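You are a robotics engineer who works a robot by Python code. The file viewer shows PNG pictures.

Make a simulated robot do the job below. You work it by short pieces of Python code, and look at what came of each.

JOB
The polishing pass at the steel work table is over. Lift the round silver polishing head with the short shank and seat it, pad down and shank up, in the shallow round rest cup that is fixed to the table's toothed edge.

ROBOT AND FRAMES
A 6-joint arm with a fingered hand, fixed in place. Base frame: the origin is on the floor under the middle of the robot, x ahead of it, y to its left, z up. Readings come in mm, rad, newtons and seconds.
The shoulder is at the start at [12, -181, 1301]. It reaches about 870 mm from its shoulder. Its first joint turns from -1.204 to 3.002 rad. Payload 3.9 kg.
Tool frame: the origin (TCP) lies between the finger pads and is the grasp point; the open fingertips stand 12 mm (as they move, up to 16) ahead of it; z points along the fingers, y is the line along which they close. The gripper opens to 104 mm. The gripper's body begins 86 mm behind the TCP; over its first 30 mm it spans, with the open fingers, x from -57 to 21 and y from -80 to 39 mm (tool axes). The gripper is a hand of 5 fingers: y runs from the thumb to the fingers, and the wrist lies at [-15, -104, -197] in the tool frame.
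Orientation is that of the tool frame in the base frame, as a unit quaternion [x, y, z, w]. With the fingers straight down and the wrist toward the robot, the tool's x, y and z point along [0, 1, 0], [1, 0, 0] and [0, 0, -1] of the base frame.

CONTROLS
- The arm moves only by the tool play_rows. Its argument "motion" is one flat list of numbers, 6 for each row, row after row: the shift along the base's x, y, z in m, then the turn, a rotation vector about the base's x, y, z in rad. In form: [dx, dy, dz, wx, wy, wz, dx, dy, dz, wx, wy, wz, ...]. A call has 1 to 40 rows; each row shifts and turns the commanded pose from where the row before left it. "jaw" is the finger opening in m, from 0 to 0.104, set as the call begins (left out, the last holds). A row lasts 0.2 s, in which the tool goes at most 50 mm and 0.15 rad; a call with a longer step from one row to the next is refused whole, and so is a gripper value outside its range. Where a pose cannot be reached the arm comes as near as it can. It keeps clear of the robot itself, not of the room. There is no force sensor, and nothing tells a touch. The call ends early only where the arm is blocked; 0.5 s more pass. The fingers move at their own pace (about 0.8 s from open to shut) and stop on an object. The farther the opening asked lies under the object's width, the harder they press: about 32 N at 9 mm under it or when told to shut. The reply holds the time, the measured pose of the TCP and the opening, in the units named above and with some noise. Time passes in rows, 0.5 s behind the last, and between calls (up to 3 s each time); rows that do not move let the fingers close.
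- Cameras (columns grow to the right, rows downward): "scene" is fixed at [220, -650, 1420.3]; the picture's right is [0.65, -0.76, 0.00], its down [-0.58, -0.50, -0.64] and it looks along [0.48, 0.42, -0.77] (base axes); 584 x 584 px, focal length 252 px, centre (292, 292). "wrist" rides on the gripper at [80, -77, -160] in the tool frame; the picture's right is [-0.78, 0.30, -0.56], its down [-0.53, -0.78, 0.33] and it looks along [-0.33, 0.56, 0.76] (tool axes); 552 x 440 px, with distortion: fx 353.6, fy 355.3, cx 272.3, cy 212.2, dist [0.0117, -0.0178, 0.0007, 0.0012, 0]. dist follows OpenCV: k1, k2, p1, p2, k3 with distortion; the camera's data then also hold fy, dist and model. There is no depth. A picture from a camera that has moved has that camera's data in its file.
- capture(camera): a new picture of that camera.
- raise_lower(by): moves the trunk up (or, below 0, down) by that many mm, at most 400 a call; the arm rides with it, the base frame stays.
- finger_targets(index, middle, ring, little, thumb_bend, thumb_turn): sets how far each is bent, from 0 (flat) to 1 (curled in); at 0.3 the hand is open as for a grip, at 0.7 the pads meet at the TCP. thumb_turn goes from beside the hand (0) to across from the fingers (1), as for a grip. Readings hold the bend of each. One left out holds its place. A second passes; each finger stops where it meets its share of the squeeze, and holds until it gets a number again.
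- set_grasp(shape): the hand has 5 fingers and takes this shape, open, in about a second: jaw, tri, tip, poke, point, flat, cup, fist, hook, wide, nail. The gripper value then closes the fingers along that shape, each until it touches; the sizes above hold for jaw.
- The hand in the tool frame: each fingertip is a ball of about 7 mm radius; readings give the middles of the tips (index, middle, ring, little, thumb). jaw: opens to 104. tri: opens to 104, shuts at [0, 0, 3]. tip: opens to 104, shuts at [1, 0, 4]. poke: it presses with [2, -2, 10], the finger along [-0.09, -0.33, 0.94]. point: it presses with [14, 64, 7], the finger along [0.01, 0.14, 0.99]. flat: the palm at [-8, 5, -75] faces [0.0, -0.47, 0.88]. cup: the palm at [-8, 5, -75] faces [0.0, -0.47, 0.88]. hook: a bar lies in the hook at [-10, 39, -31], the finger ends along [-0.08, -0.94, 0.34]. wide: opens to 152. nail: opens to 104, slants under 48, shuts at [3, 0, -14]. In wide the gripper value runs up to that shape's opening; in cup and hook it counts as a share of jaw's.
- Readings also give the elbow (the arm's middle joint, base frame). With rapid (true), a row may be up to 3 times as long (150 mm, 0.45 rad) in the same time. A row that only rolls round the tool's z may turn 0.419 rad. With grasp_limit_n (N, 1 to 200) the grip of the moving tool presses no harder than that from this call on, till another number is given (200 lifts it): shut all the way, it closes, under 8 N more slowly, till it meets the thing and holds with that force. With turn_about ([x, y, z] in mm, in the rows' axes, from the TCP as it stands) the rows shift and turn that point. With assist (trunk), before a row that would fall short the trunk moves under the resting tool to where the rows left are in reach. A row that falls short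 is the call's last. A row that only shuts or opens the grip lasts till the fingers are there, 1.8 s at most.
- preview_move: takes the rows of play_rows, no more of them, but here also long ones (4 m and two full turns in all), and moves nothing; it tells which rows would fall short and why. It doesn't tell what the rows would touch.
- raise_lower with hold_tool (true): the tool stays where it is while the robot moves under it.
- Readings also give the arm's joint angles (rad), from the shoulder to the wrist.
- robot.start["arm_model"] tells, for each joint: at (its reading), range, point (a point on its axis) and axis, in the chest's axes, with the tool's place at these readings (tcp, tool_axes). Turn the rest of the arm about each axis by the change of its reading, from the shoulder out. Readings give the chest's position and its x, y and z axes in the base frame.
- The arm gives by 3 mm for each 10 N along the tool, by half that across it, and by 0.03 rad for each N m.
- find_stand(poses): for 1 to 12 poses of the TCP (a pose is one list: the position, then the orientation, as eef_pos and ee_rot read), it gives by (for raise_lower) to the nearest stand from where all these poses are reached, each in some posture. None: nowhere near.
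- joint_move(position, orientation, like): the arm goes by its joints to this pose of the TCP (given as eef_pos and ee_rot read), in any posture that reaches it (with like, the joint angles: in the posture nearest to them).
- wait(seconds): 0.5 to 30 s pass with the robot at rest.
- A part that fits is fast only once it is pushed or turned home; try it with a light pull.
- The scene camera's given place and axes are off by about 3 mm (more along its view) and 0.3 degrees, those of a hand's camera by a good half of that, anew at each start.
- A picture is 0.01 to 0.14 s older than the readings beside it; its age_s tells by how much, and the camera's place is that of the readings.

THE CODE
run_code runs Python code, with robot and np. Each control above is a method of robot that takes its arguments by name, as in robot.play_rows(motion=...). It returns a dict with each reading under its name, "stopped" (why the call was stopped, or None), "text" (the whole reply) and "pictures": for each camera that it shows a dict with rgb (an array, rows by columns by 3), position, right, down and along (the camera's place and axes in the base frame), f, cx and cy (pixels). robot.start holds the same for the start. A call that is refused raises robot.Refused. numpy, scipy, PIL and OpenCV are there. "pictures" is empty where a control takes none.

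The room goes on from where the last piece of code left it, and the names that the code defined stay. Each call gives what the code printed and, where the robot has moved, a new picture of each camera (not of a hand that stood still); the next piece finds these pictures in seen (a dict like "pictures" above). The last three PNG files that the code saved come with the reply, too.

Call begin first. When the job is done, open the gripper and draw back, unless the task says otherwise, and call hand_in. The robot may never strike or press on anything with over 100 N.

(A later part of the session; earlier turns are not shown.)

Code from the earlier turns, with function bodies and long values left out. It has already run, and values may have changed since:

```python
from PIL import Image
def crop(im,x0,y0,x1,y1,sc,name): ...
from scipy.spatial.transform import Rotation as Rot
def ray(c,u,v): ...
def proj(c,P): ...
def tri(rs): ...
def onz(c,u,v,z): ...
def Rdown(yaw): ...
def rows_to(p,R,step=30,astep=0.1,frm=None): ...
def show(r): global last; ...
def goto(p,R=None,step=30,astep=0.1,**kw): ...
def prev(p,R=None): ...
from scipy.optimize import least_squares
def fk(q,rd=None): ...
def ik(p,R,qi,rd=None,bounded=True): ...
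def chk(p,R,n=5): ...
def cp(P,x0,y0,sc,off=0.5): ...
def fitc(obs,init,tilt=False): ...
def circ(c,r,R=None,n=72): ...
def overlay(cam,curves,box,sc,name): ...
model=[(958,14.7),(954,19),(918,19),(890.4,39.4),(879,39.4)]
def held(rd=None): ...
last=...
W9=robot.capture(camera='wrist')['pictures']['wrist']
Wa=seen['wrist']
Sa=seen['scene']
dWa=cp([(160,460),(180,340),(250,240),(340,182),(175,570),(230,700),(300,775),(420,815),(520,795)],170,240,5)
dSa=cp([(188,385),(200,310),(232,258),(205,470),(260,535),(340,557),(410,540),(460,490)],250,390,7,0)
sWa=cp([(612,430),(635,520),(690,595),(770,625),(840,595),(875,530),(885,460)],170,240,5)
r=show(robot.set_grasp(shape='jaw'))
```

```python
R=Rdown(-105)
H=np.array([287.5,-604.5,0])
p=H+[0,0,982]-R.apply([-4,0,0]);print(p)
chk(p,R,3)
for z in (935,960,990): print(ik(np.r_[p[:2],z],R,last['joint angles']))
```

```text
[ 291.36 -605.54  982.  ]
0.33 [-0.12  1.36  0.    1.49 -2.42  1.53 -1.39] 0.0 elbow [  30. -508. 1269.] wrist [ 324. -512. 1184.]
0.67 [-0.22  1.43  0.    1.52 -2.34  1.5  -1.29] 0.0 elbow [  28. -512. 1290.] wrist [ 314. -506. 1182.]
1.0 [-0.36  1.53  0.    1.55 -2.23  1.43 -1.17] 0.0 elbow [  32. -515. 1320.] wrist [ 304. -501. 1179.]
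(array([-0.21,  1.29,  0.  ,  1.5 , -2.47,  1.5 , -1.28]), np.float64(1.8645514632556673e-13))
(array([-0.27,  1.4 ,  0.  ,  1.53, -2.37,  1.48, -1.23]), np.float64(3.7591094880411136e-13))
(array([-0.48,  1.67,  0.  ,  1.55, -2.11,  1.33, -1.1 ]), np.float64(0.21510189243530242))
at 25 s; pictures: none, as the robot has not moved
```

```python
R=Rdown(-113)
p=H+[0,0,982]-R.apply([-4,0,0]);print(p)
chk(p,R,3)
for z in (935,960,990): print(ik(np.r_[p[:2],z],R,last['joint angles']))
r=goto(p,R,step=12,astep=0.06,jaw=0.08)
r=show(robot.wait(seconds=0.5));print(r['fingertips'])
Wb=robot.capture(camera='wrist')['pictures']['wrist']
overlay(Wb,[circ([H[0],H[1],z],r) for z,r in model],(130,220,310,390),6,'a.png')
```

```text
[ 291.18 -606.06  982.  ]
0.33 [-0.08  1.33  0.    1.48 -2.45  1.58 -1.38] 0.0 elbow [  32. -505. 1259.] wrist [ 329. -513. 1184.]
0.67 [-0.13  1.35  0.    1.5  -2.41  1.61 -1.28] 0.0 elbow [  29. -507. 1267.] wrist [ 324. -508. 1182.]
1.0 [-0.18  1.38  0.    1.52 -2.35  1.62 -1.18] 0.0 elbow [  27. -509. 1275.] wrist [ 318. -504. 1179.]
(array([-0.12,  1.22,  0.  ,  1.46, -2.53,  1.62, -1.24]), np.float64(3.3511797117079044e-12))
(array([-0.14,  1.3 ,  0.  ,  1.49, -2.44,  1.63, -1.21]), np.float64(8.51307466185248e-13))
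(array([-0.19,  1.42,  0.  ,  1.52, -2.32,  1.62, -1.17]), np.float64(1.8664706867247009e-13))
{'stopped': None, 'clock': 26.4, 'eef_pos': [291.4, -606.5, 983.3], 'ee_rot': [0.98, -0.2, -0.002, 0.0], 'grip_width': 79.9, 'joint angles': [-0.182, 1.396, 0.0, 1.525, -2.337, 1.63, -1.173], 'elbow': [28.7, -508.1, 1280.3], 'bend': [0.39, 0.39, 0.39, 0.39, 0.4, 0.99]}
{'stopped': None, 'clock': 26.9, 'eef_pos': [291.4, -606.4, 983.5], 'ee_rot': [0.98, -0.2, -0.002, 0.0], 'grip_width': 79.9, 'joint angles': [-0.182, 1.398, 0.0, 1.525, -2.337, 1.63, -1.175], 'elbow': [28.7, -508.1, 1280.3], 'bend': [0.39, 0.39, 0.39, 0.39, 0.4, 0.99]}
[[5.8, 47.4, 4.1], [-11.5, 46.8, 4.0], [-26.8, 47.6, 0.4], [-42.4, 48.0, -15.5], [-0.4, -47.6, 3.1]]
at 27 s; pictures: scene, wrist, a.png
```

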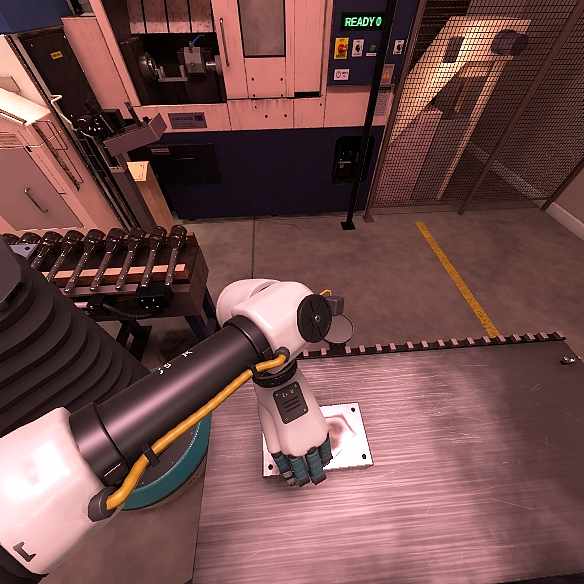

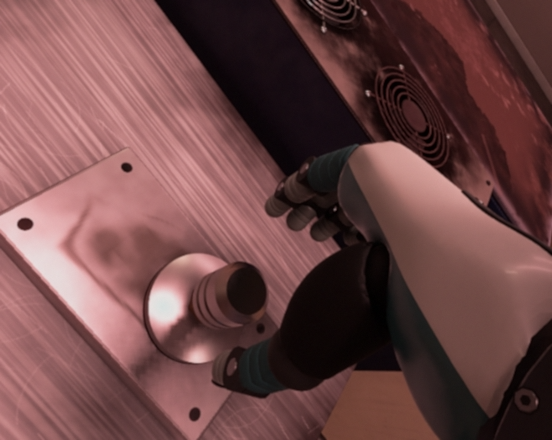

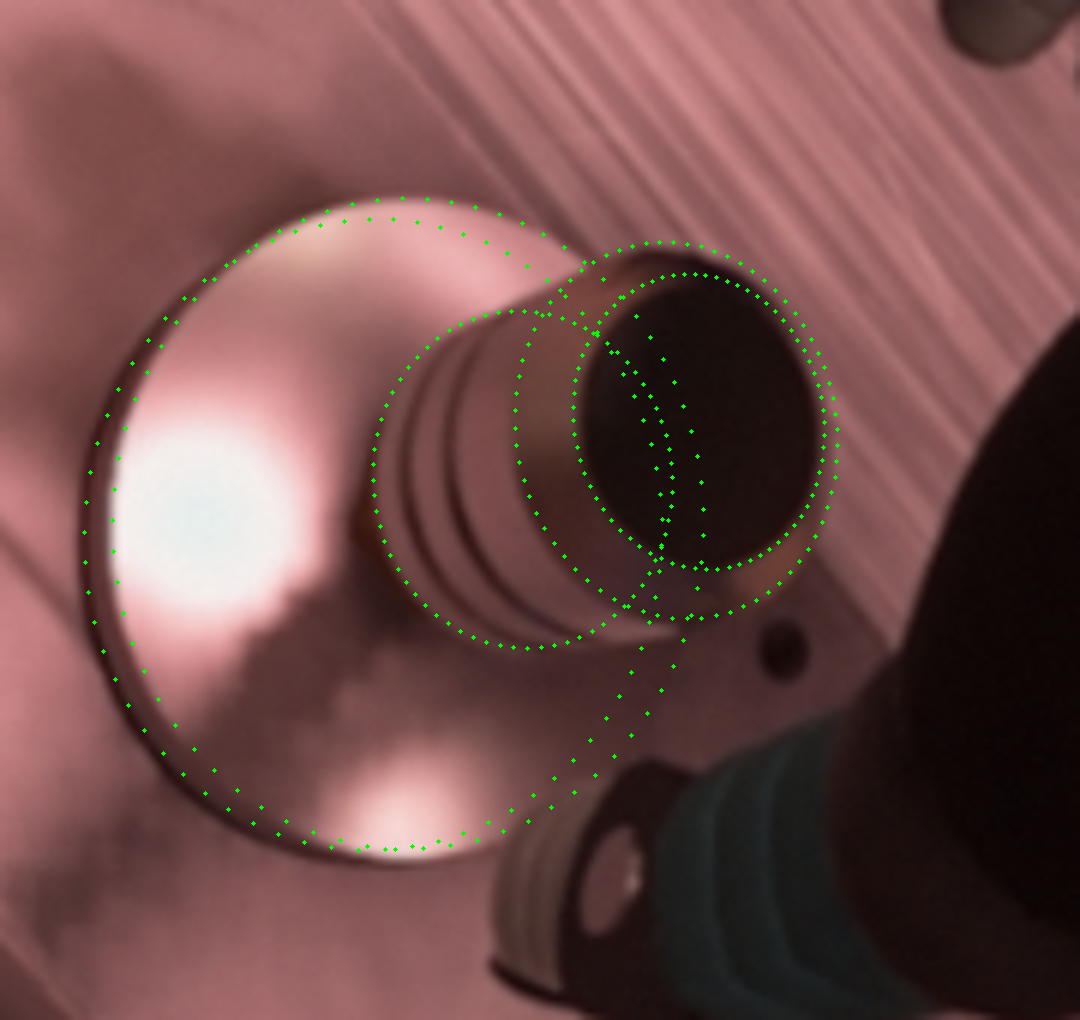

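```python
H=np.array([287.3,-603.8,0])
p=H+[0,0,936]-R.apply([-3,0,0]);print(p)
r=goto(p,R,step=10)
def inTool(P,rd=None):
    rd=rd or last
    return Rot.from_quat(rd['ee_rot']).inv().apply(np.array(P)-rd['eef_pos'])
print(inTool(H+[0,0,936]))
e=inTool(H+[0,0,936])-[-3,0,0]
if np.linalg.norm(e[:2])>1.0:
    r=goto(p,R,step=10);print(inTool(H+[0,0,936]))
for j in (0.046,0.040,0.036,0.032):
    r=robot.play_rows(motion=[0]*12,jaw=j);last=r;print(j,r['grip_width'],r['fingertips'],r['bend'],inTool(H+[0,0,936]))
Wc=robot.capture(camera='wrist')['pictures']['wrist']
overlay(Wc,[circ([H[0],H[1],z],r) for z,r in model],(140,170,350,400),5,'a.png')
```

```text
[ 290.06 -604.97  936.  ]
{'stopped': None, 'clock': 28.4, 'eef_pos': [289.5, -603.6, 936.7], 'ee_rot': [0.98, -0.2, 0.0, 0.0], 'grip_width': 79.9, 'joint angles': [-0.14, 1.237, 0.0, 1.48, -2.505, 1.621, -1.216], 'elbow': [24.3, -493.9, 1231.4], 'bend': [0.39, 0.39, 0.39, 0.39, 0.4, 0.99]}
[-1.95  1.05  0.7 ]
{'stopped': None, 'clock': 29.0, 'eef_pos': [289.6, -606.3, 935.1], 'ee_rot': [0.98, -0.2, 0.0, 0.0], 'grip_width': 79.9, 'joint angles': [-0.133, 1.234, 0.0, 1.473, -2.508, 1.62, -1.223], 'elbow': [27.3, -494.8, 1228.6], 'bend': [0.39, 0.39, 0.39, 0.39, 0.4, 0.99]}
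[-3.1 -1.4 -0.9]
0.046 45.9 [[5.8, 30.2, 3.8], [-11.5, 30.3, 2.6], [-26.7, 31.3, 0.4], [-41.7, 32.5, -12.7], [0.1, -31.9, 3.2]] [0.52, 0.53, 0.52, 0.52, 0.53, 1.0] [-2.96 -1.35 -0.9 ]
0.04 39.5 [[5.6, 27.3, 3.8], [-11.2, 26.2, 4.0], [-26.7, 27.4, 0.3], [-41.1, 30.1, -11.9], [0.3, -28.6, 2.8]] [0.54, 0.54, 0.54, 0.54, 0.55, 1.0] [-2.96 -1.35 -0.9 ]
0.036 35.7 [[5.5, 24.0, 4.2], [-11.2, 25.8, 3.6], [-26.7, 25.1, 0.2], [-43.0, 28.4, -12.5], [-0.5, -25.9, 3.5]] [0.56, 0.56, 0.56, 0.56, 0.56, 1.0] [-3.   -1.44 -0.9 ]
0.032 30.6 [[6.0, 23.8, 3.6], [-12.0, 24.2, 5.2], [-27.0, 22.7, -0.1], [-42.3, 25.4, -11.5], [0.3, -25.8, 4.2]] [0.57, 0.57, 0.58, 0.58, 0.59, 1.0] [-2.9 -1.7 -0.5]
at 33 s; pictures: scene, wrist, a.png
```

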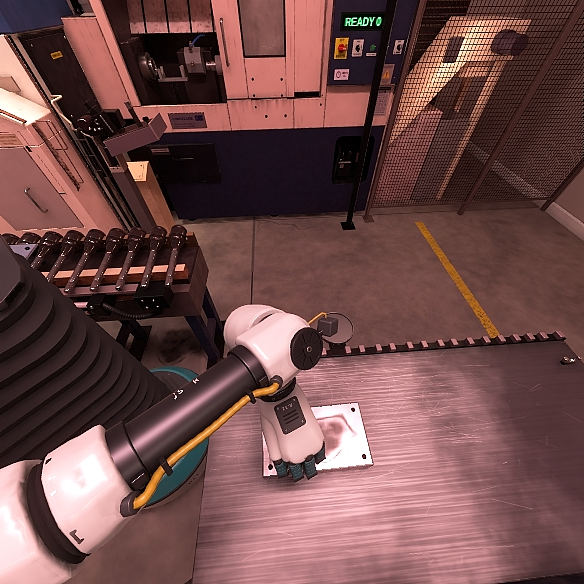

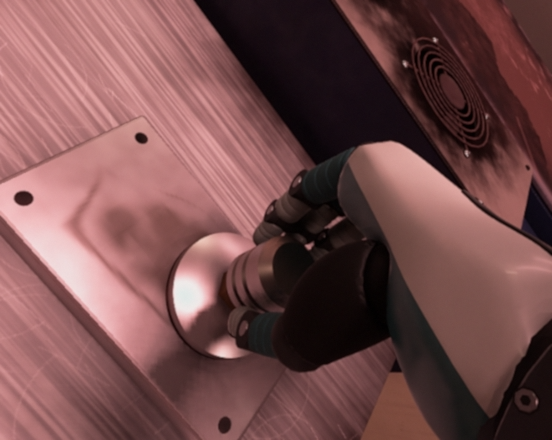

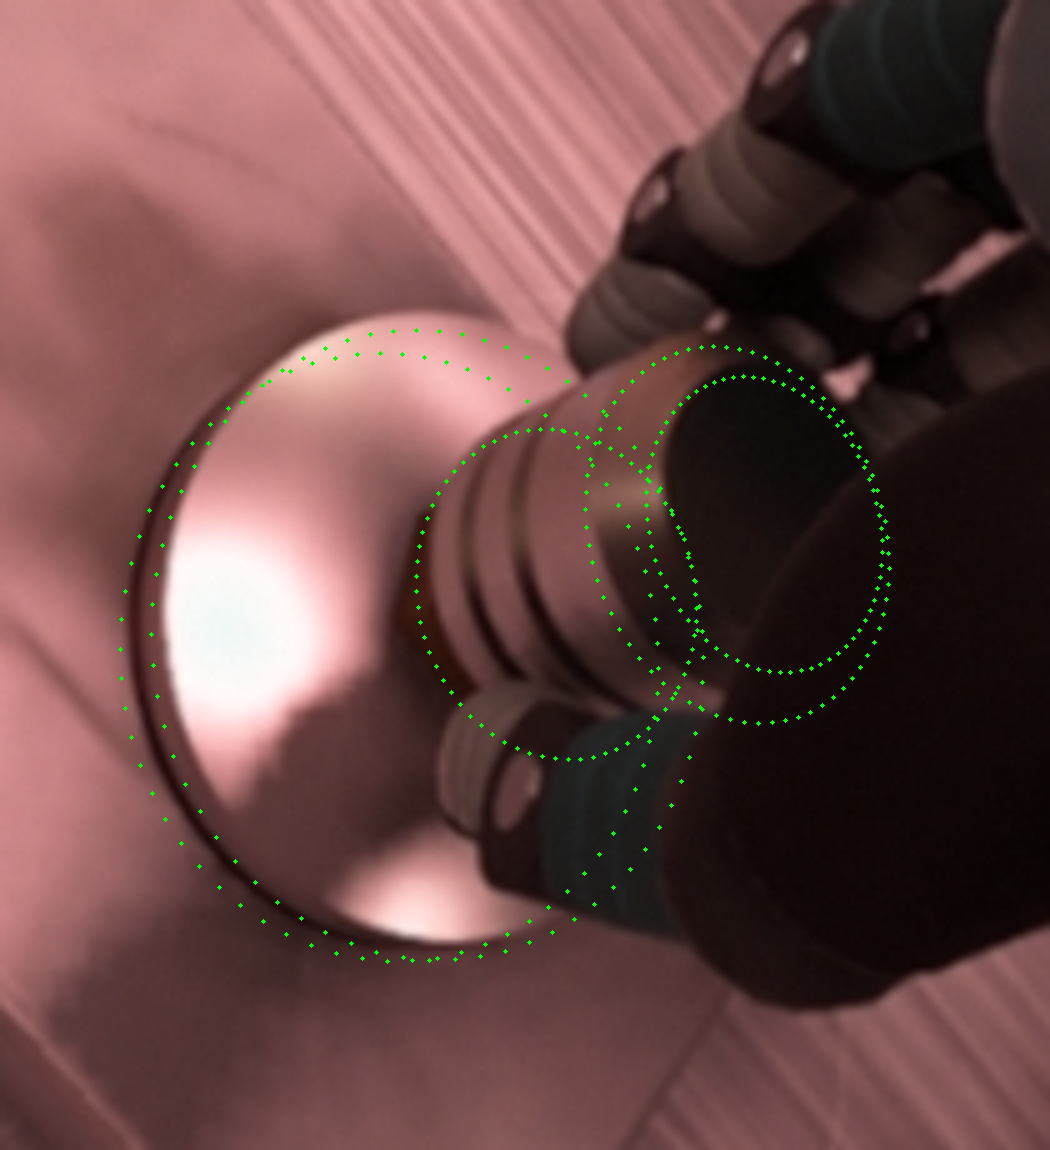

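```python
def st(r,tag=''):
    global last
    last=r;print(tag,r['stopped'],r['eef_pos'],r['grip_width'],r['fingertips'],r['bend'])
st(robot.play_rows(motion=[0]*24,jaw=0.027))
Wd=robot.capture(camera='wrist')['pictures']['wrist']
pg=np.array(last['eef_pos']);Rg=Rot.from_quat(last['ee_rot'])
c0=inTool(H+[0,0,936]);
loc=[Rg.inv().apply(circ([H[0],H[1],z],r)-pg)+[-3.5-c0[0],0.5-c0[1],0] for z,r in model]
overlay(Wd,held(),(140,170,350,400),5,'a.png')
st(robot.play_rows(motion=[0,0,0.004,0,0,0]*2))
for i in range(3): st(robot.wait(seconds=1.0))
We=robot.capture(camera='wrist')['pictures']['wrist']
overlay(We,held(),(140,170,350,400),5,'b.png')
```

```text
None [290.0, -606.3, 934.9] 30.4 [[6.1, 22.2, 2.9], [-11.4, 23.1, 4.5], [-27.6, 17.5, 0.1], [-42.4, 20.0, -12.7], [-0.8, -20.6, 2.7]] [0.6, 0.58, 0.63, 0.62, 0.59, 1.0]
 None [290.8, -605.4, 944.5] 27.8 [[5.9, 21.9, 3.2], [-11.8, 23.5, 4.3], [-27.6, 17.5, 0.1], [-42.4, 20.0, -12.7], [1.4, -22.2, 2.8]] [0.59, 0.57, 0.63, 0.62, 0.6, 1.0]
 None [290.4, -605.6, 944.6] 28.9 [[6.2, 21.6, 3.0], [-10.1, 22.4, 5.2], [-27.6, 17.5, 0.1], [-42.4, 20.0, -12.7], [-0.7, -23.6, 2.9]] [0.59, 0.57, 0.63, 0.62, 0.6, 1.0]
 None [290.8, -605.4, 944.4] 28.9 [[6.2, 23.1, 3.8], [-11.1, 22.9, 3.9], [-27.6, 17.5, 0.1], [-42.4, 20.0, -12.7], [-0.3, -21.1, 3.0]] [0.59, 0.57, 0.63, 0.62, 0.6, 1.0]
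 None [290.7, -605.4, 944.8] 26.6 [[6.2, 23.1, 3.8], [-11.2, 24.2, 5.6], [-27.6, 17.5, 0.1], [-42.4, 20.0, -12.7], [-0.3, -21.1, 3.0]] [0.59, 0.57, 0.63, 0.62, 0.6, 1.0]
at 39 s; pictures: scene, wrist, a.png, b.png
```

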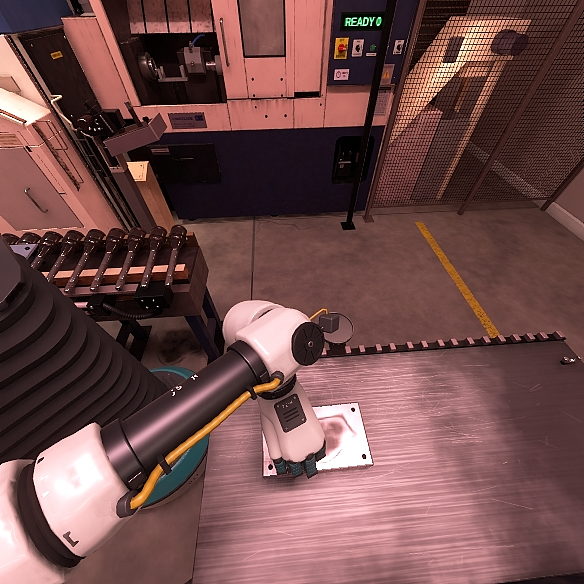

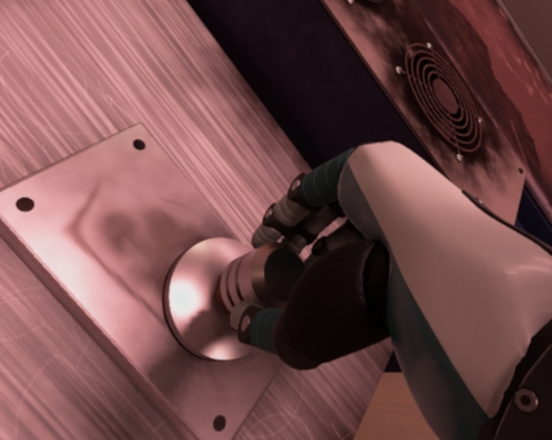

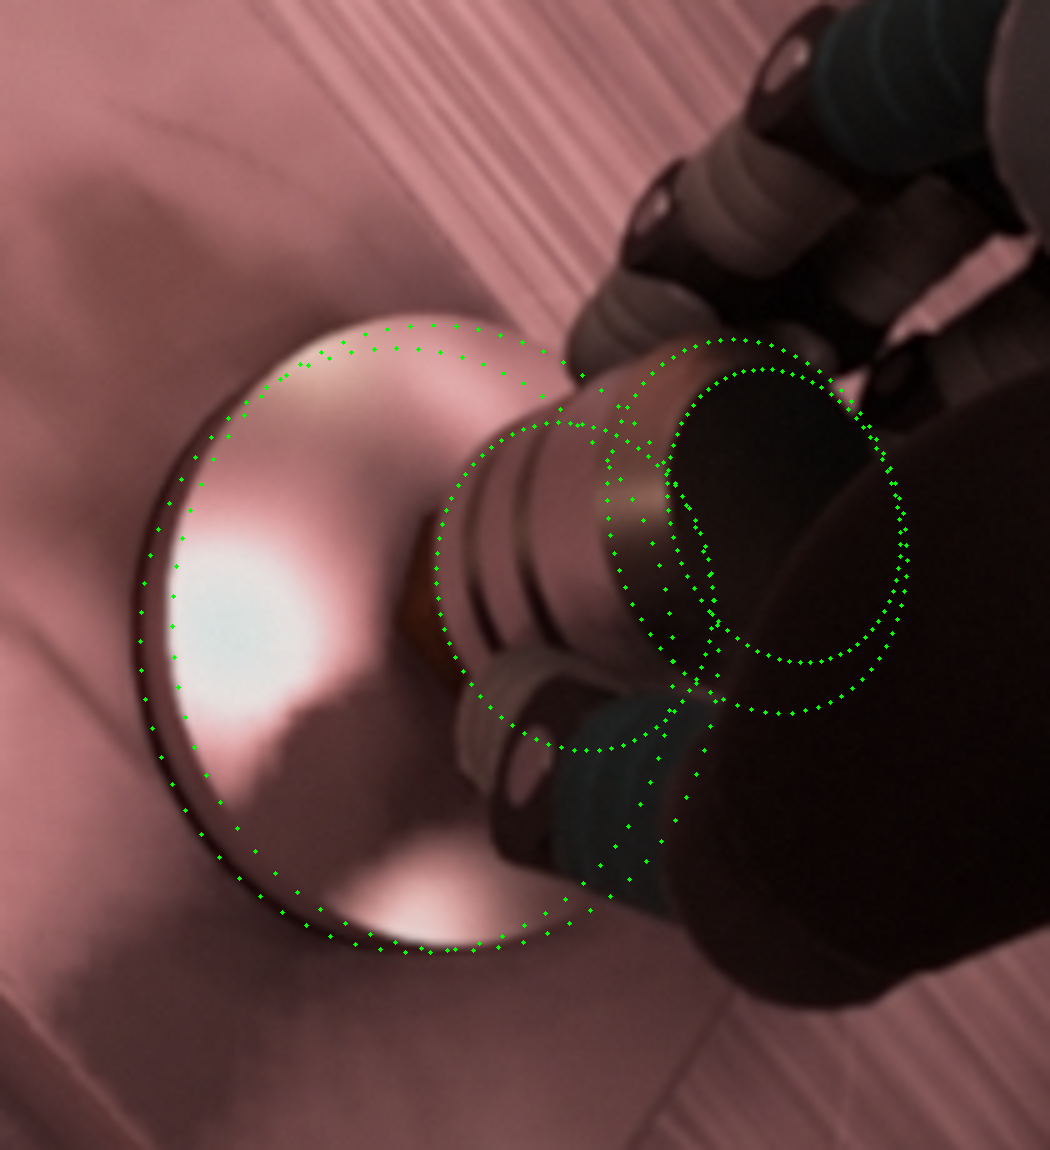

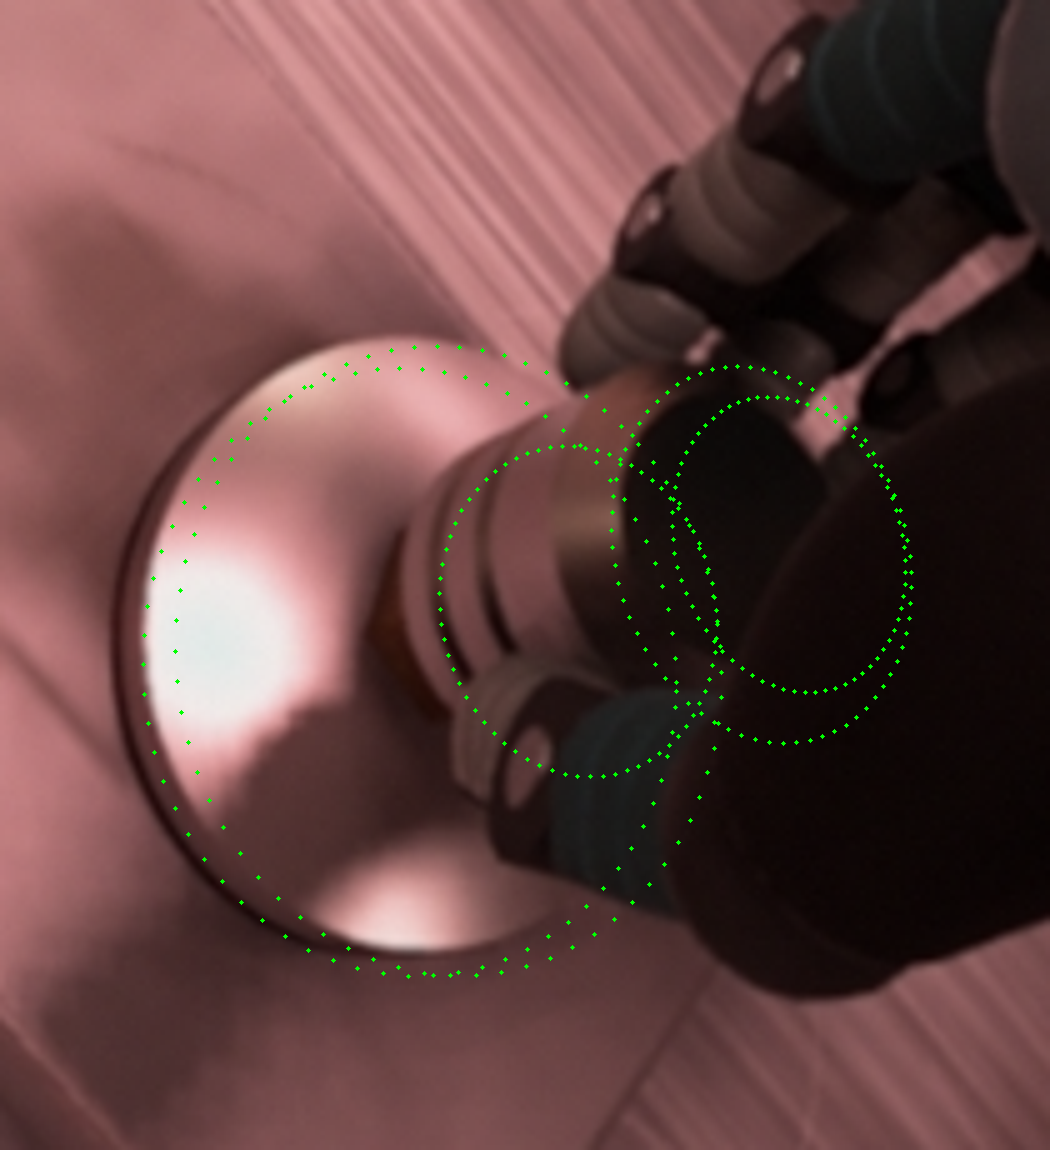

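```python
crop(Wd['rgb'],195,245,275,335,12,'a.png')
crop(Wa['rgb'],225,290,305,380,12,'b.png')
crop(W9['rgb'],195,250,275,340,12,'c.png')
for cam,P,C in [(Wd,cp([(425,515),(398,615),(465,690)],140,170,5),inTool([0,0,0])*0+[286.5,-606,0]),(Wa,cp([(420,375),(385,470),(425,570)],170,240,5),np.array([287.3,-603.8,0]))]:
  for z in (895,900,905,910):
    Q=np.array([onz(cam,u,v,z)[:2] for u,v in P])
    print(z,np.linalg.norm(Q-C[:2],axis=1),np.linalg.norm(np.diff(Q,axis=0),axis=1))
```

```text
895 [14.39 12.7  10.69] [13.21 12.72]
900 [15.24 15.22 12.4 ] [12.88 12.4 ]
905 [16.53 17.76 14.43] [12.55 12.08]
910 [18.16 20.31 16.66] [12.22 11.77]
895 [12.95 11.7  13.57] [12.88 13.05]
900 [14.15 14.61 15.26] [12.57 12.73]
905 [15.87 17.52 17.31] [12.25 12.41]
910 [17.96 20.44 19.63] [11.94 12.09]
at 39 s; pictures: a.png, b.png, c.png
```

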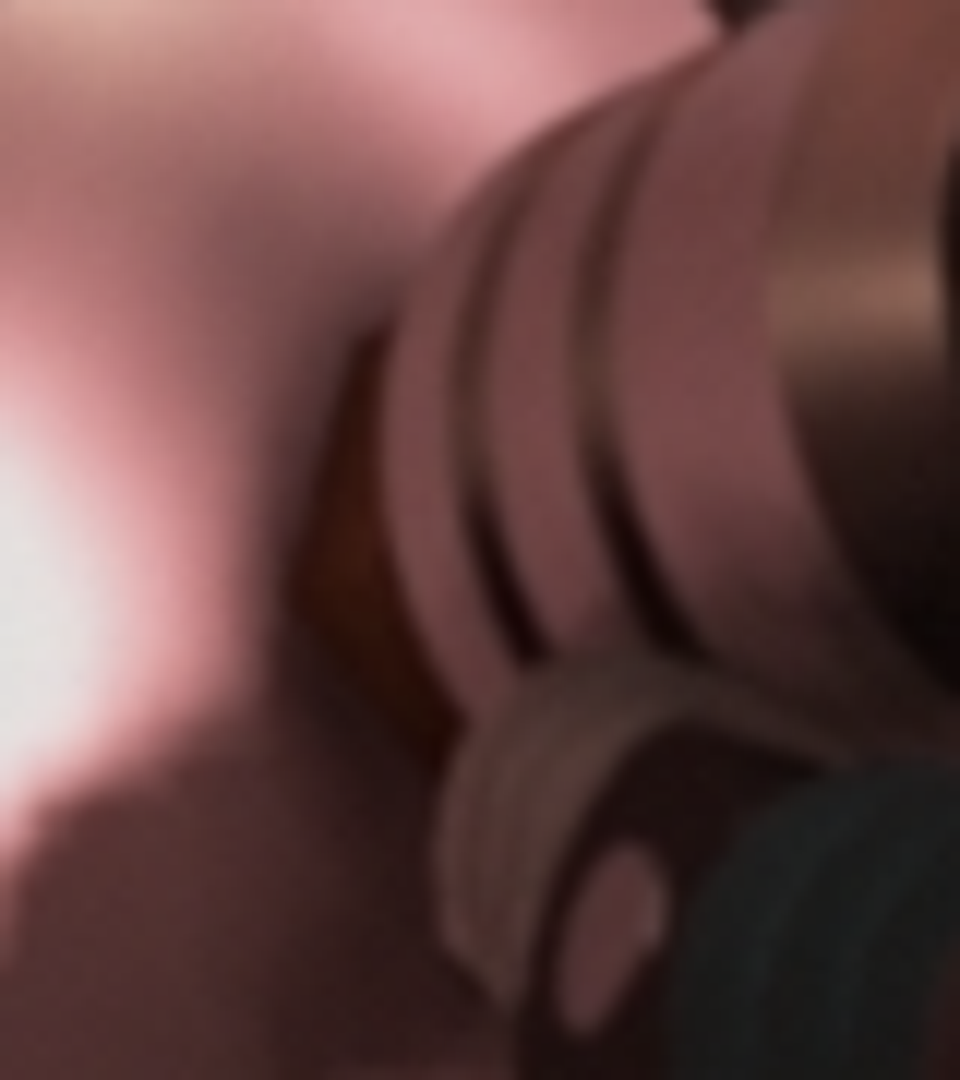

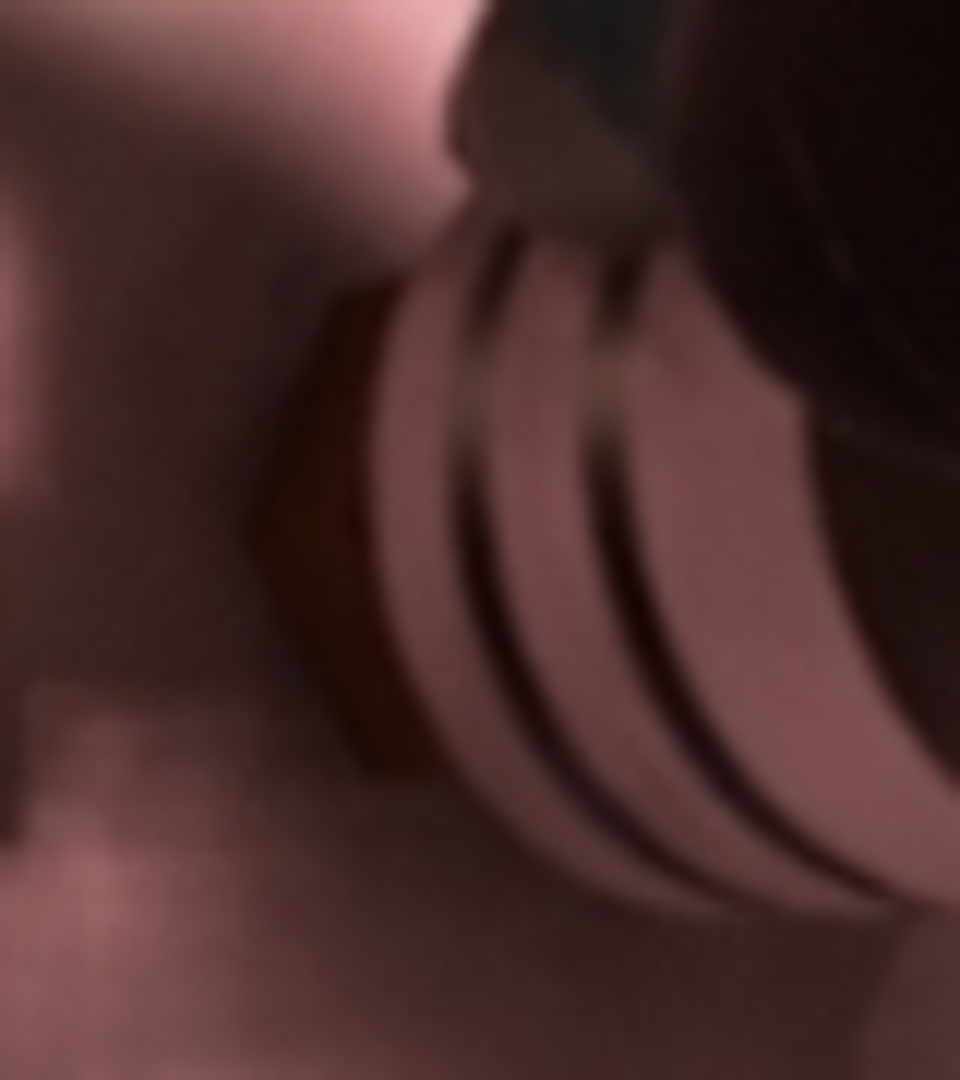

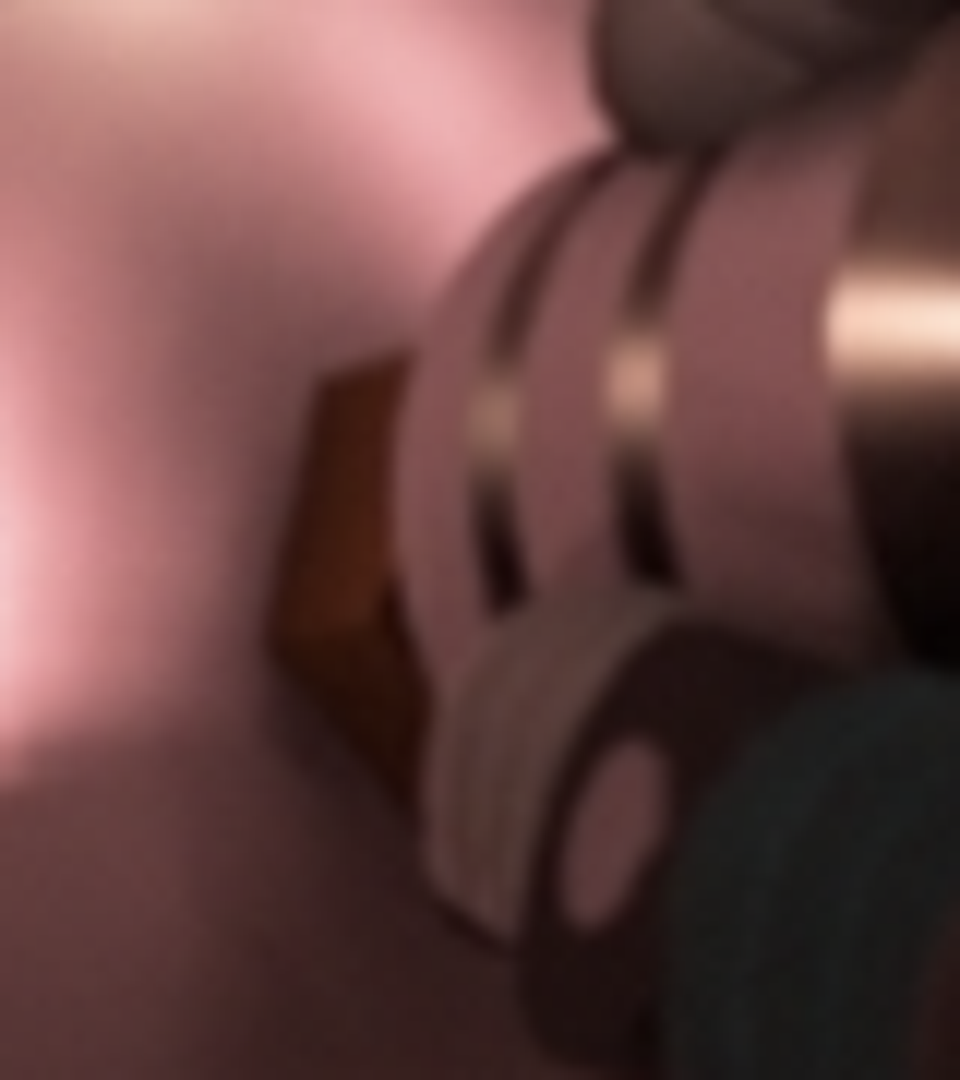

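```python
st(robot.play_rows(motion=[0,0,-0.004,0,0,0]*2))
st(robot.play_rows(motion=[0]*18,jaw=0.06))
H=np.array([286.6,-605.8,0])
p=H+[0,0,914]-R.apply([-2.5,0,0]);print(p)
r=goto(p,R,step=6)
st(robot.wait(seconds=0.5))
Wf=robot.capture(camera='wrist')['pictures']['wrist']
overlay(Wf,[circ([H[0],H[1],z],r) for z,r in model],(150,150,370,390),5,'a.png')
print(inTool(H+[0,0,914]))
```

```text
None [290.6, -606.7, 937.1] 28.4 [[6.0, 21.0, 4.3], [-10.7, 22.6, 3.8], [-27.6, 17.5, 0.1], [-42.4, 20.0, -12.7], [-0.6, -20.5, 3.1]] [0.59, 0.57, 0.63, 0.62, 0.6, 1.0]
 None [292.1, -605.4, 933.6] 60.4 [[7.3, 36.9, 4.0], [-11.1, 37.0, 4.1], [-26.9, 38.8, 0.5], [-41.4, 39.1, -12.1], [0.5, -38.0, 2.9]] [0.47, 0.47, 0.47, 0.47, 0.47, 1.0]
[ 288.9  -606.78  914.  ]
{'stopped': None, 'clock': 42.4, 'eef_pos': [287.2, -607.8, 915.9], 'ee_rot': [0.98, -0.2, 0.0, 0.0], 'grip_width': 60.4, 'joint angles': [-0.133, 1.189, 0.0, 1.442, -2.553, 1.592, -1.237], 'elbow': [24.3, -487.3, 1214.6], 'bend': [0.47, 0.47, 0.47, 0.47, 0.47, 1.0]}
 None [287.5, -607.6, 916.2] 60.4 [[7.3, 36.9, 4.0], [-11.1, 37.0, 4.1], [-26.9, 38.8, 0.5], [-41.4, 39.1, -12.1], [0.5, -38.0, 2.9]] [0.47, 0.47, 0.47, 0.47, 0.47, 1.0]
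[-1.53 -1.3   2.2 ]
at 43 s; pictures: scene, wrist, a.png
```

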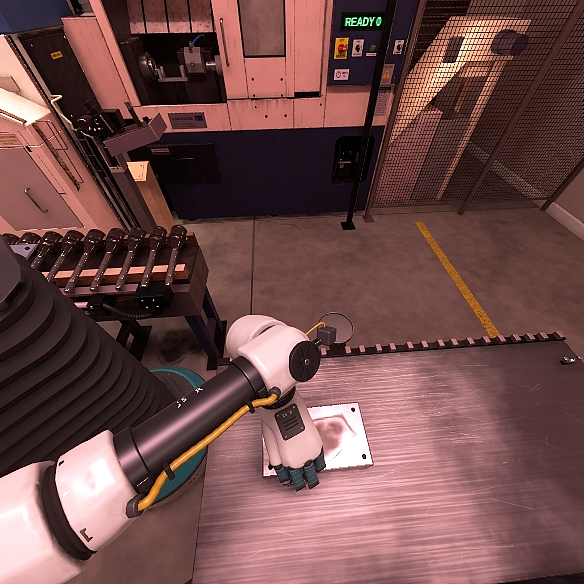

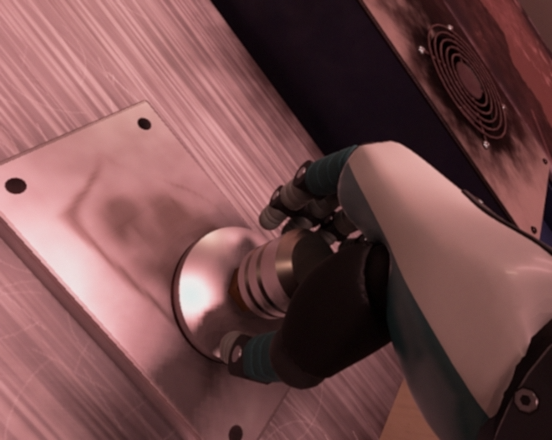

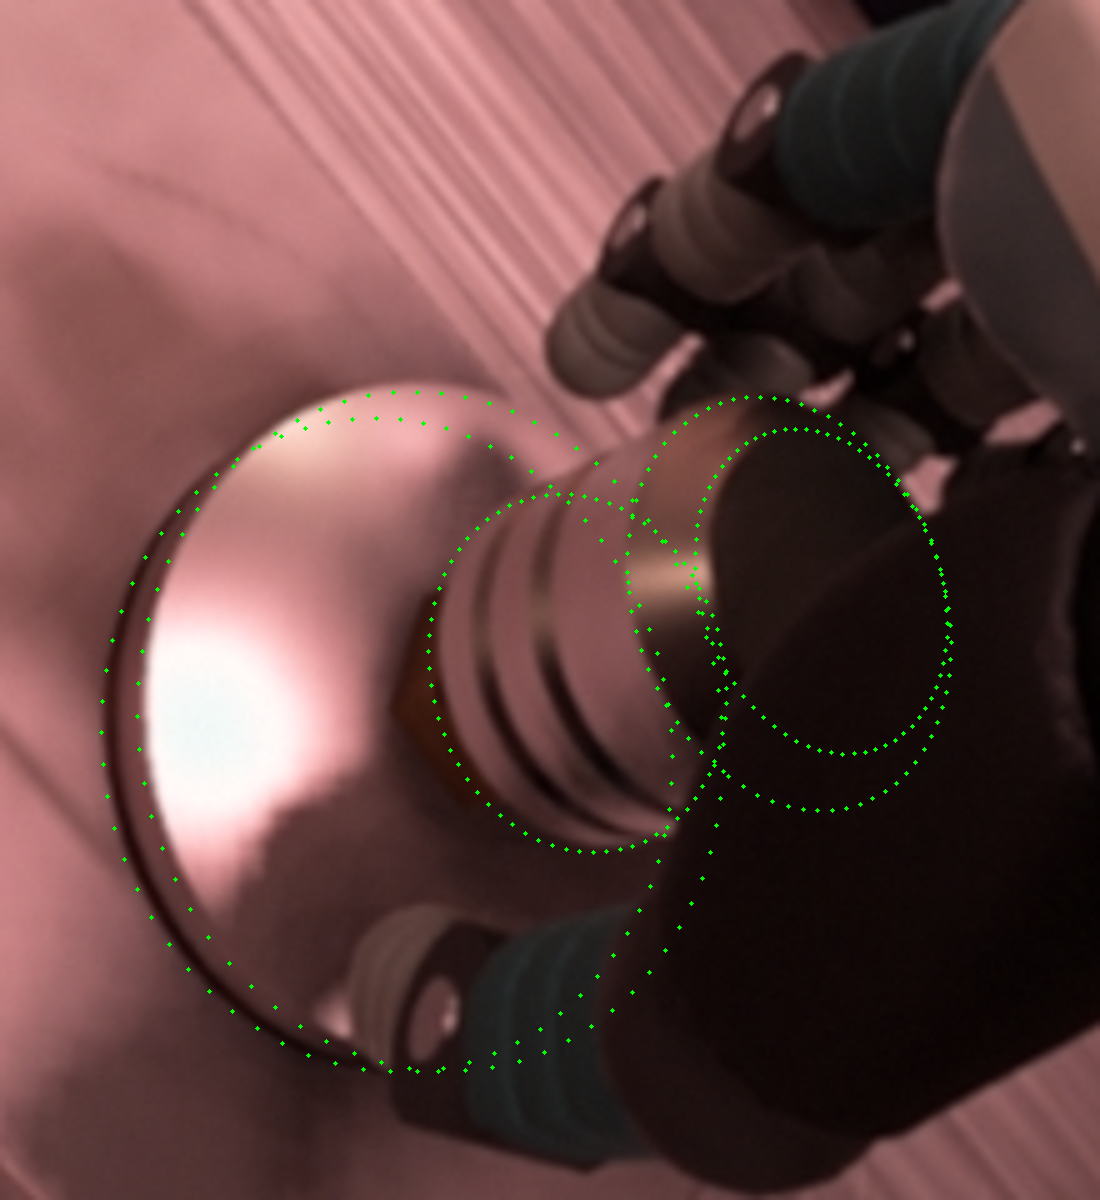

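```python
H=np.array([286.0,-606.4,0])
st(robot.play_rows(motion=[0.0005,0,-0.003,0,0,0]))
for j in (0.040,0.030,0.024,0.018,0.013):
    st(robot.play_rows(motion=[0]*12,jaw=j),j)
Wg=robot.capture(camera='wrist')['pictures']['wrist']
overlay(Wg,[circ([H[0],H[1],z],r) for z,r in model],(150,150,370,390),5,'a.png')
print(inTool(H+[0,0,914]))
```

```text
None [286.9, -606.9, 913.3] 60.4 [[7.3, 36.9, 4.0], [-11.1, 37.0, 4.1], [-26.9, 38.8, 0.5], [-41.4, 39.1, -12.1], [0.5, -38.0, 2.9]] [0.47, 0.47, 0.47, 0.47, 0.47, 1.0]
0.04 None [286.7, -607.2, 913.3] 39.6 [[6.6, 26.1, 3.9], [-11.1, 26.6, 4.2], [-26.7, 26.7, 0.5], [-41.5, 30.3, -12.2], [0.2, -28.1, 2.6]] [0.55, 0.55, 0.55, 0.54, 0.55, 1.0]
0.03 None [286.8, -607.3, 913.3] 29.7 [[6.0, 21.5, 4.0], [-11.4, 21.2, 4.3], [-26.7, 22.1, 1.5], [-42.8, 24.1, -12.1], [-0.1, -22.1, 3.3]] [0.59, 0.58, 0.58, 0.59, 0.59, 1.0]
0.024 None [286.6, -607.4, 912.8] 24.2 [[6.0, 19.1, 3.8], [-11.1, 20.3, 4.0], [-27.6, 15.2, 0.7], [-43.0, 16.3, -12.0], [-0.3, -18.6, 3.0]] [0.61, 0.6, 0.64, 0.64, 0.61, 1.0]
0.018 None [286.7, -607.4, 912.8] 22.3 [[5.6, 18.2, 3.0], [-12.2, 19.3, 4.4], [-26.6, 12.2, 0.8], [-43.1, 14.1, -12.1], [-0.2, -18.1, 2.7]] [0.62, 0.61, 0.66, 0.66, 0.62, 1.0]
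0.013 None [286.6, -607.3, 913.3] 20.5 [[6.9, 17.9, 4.3], [-11.3, 18.8, 3.7], [-26.6, 12.2, 0.8], [-43.1, 14.1, -12.1], [0.7, -15.8, 2.2]] [0.61, 0.61, 0.66, 0.66, 0.62, 1.0]
[-0.9  -0.59 -0.7 ]
at 49 s; pictures: scene, wrist, a.png
```

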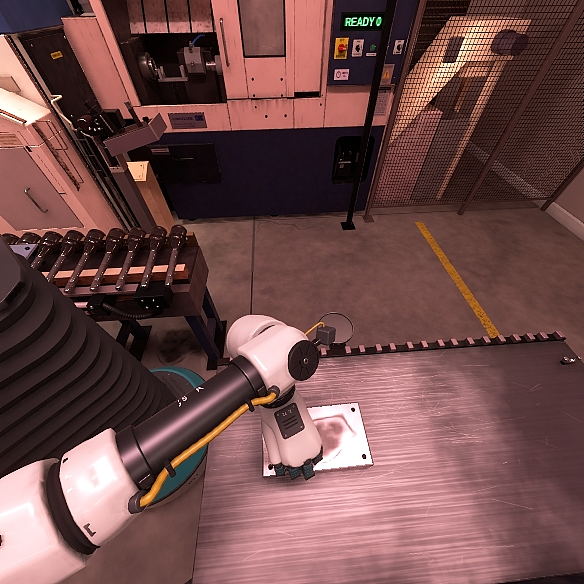

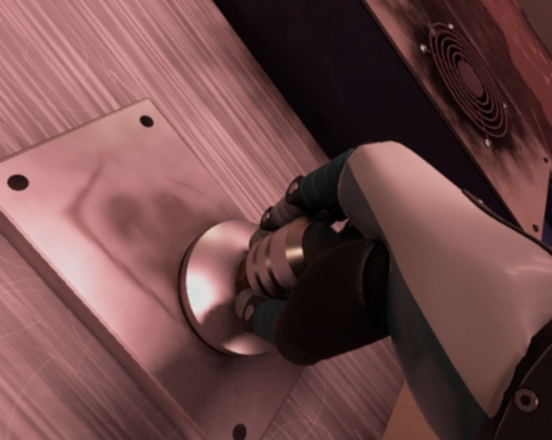

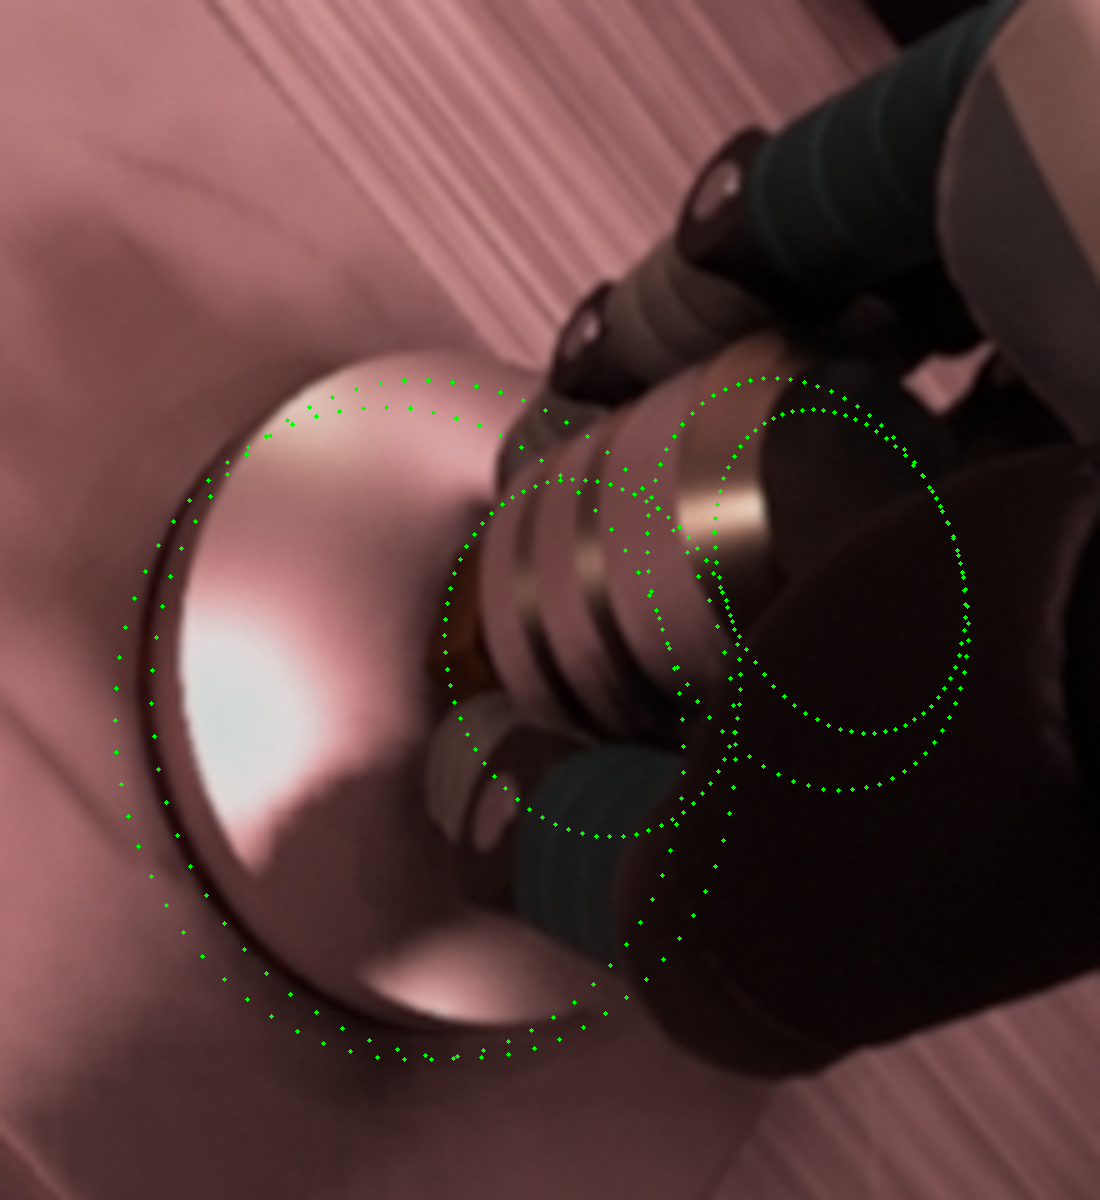

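```python
st(robot.play_rows(motion=[0,0,0.005,0,0,0]*2))
ims=[]
for i in range(4):
    ims.append(robot.capture(camera='wrist')['pictures']['wrist'])
    if i<3: st(robot.wait(seconds=2.5))
def strip(ims,box,sc,name):
    x0,y0,x1,y1=box
    T=[]
    for c in ims:
        t=np.array(Image.fromarray(c['rgb'][y0:y1,x0:x1]).resize(((x1-x0)*sc,(y1-y0)*sc),Image.BICUBIC))
        t[::20*sc,:]=(0,255,0);t[:,::20*sc]=(0,255,0);T.append(t)
    if len(T)%2:T.append(T[0]*0)
    Image.fromarray(np.vstack([np.hstack(T[i:i+2]) for i in range(0,len(T),2)])).save(name)
strip([Wg,ims[0],ims[1],ims[3]],(160,200,340,380),3,'a.png')
```

```text
None [286.7, -606.8, 924.1] 19.2 [[5.1, 18.0, 3.9], [-11.9, 18.3, 4.3], [-26.6, 12.2, 0.8], [-43.1, 14.1, -12.1], [1.8, -14.9, 1.7]] [0.61, 0.61, 0.66, 0.66, 0.63, 1.0]
 None [286.9, -606.7, 924.0] 19.2 [[8.3, 16.3, 4.4], [-11.9, 18.3, 4.3], [-26.6, 12.2, 0.8], [-43.1, 14.1, -12.1], [-0.6, -16.4, 2.1]] [0.63, 0.62, 0.66, 0.66, 0.63, 1.0]
 None [286.9, -606.7, 924.0] 18.9 [[4.4, 17.8, 4.2], [-11.6, 16.8, 4.0], [-26.6, 12.2, 0.8], [-43.1, 14.1, -12.1], [1.2, -16.3, 2.8]] [0.62, 0.62, 0.66, 0.66, 0.63, 1.0]
 None [286.9, -606.7, 924.0] 18.9 [[7.0, 17.3, 4.2], [-11.6, 16.8, 4.1], [-26.6, 12.2, 0.8], [-43.1, 14.1, -12.1], [0.0, -16.1, 3.2]] [0.62, 0.62, 0.66, 0.66, 0.63, 1.0]
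at 57 s; pictures: scene, wrist, a.png
```

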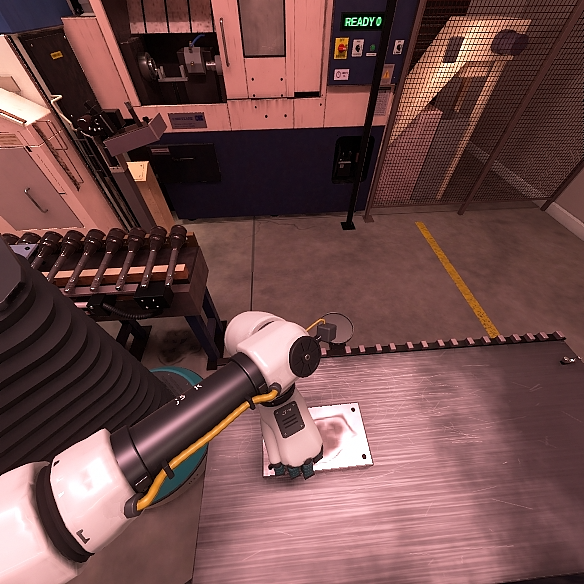

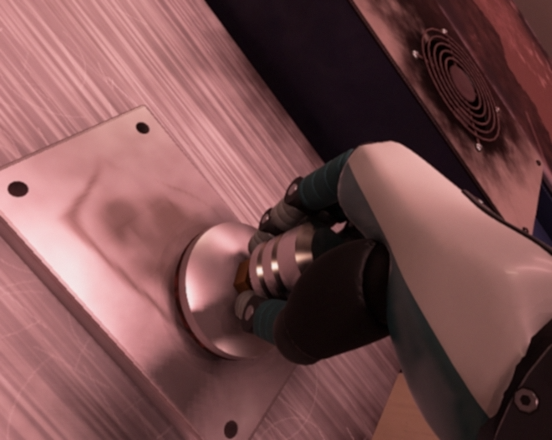

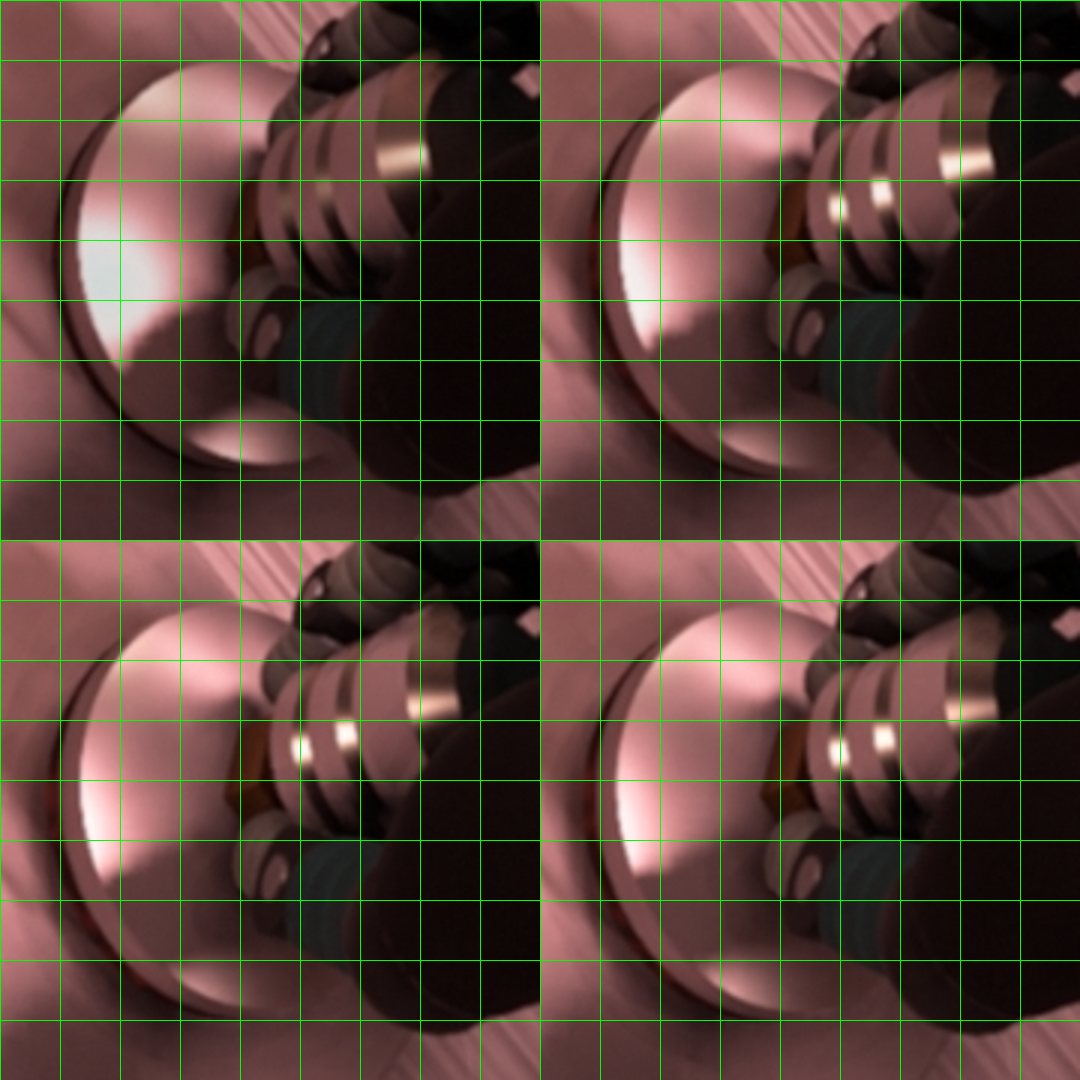

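```python
Wh=ims[3]
x0,y0,sc=165,205,6
t=np.array(Image.fromarray(Wh['rgb'][205:375,165:345]).resize((180*sc,170*sc),Image.BICUBIC)).astype(float)
t=(255*(t/255)**0.6).astype(np.uint8)
Image.fromarray(t).save('a.png')
crop(seen['scene']['rgb'],250,410,350,490,10,'b.png')
```

```text
at 57 s; pictures: a.png, b.png
```

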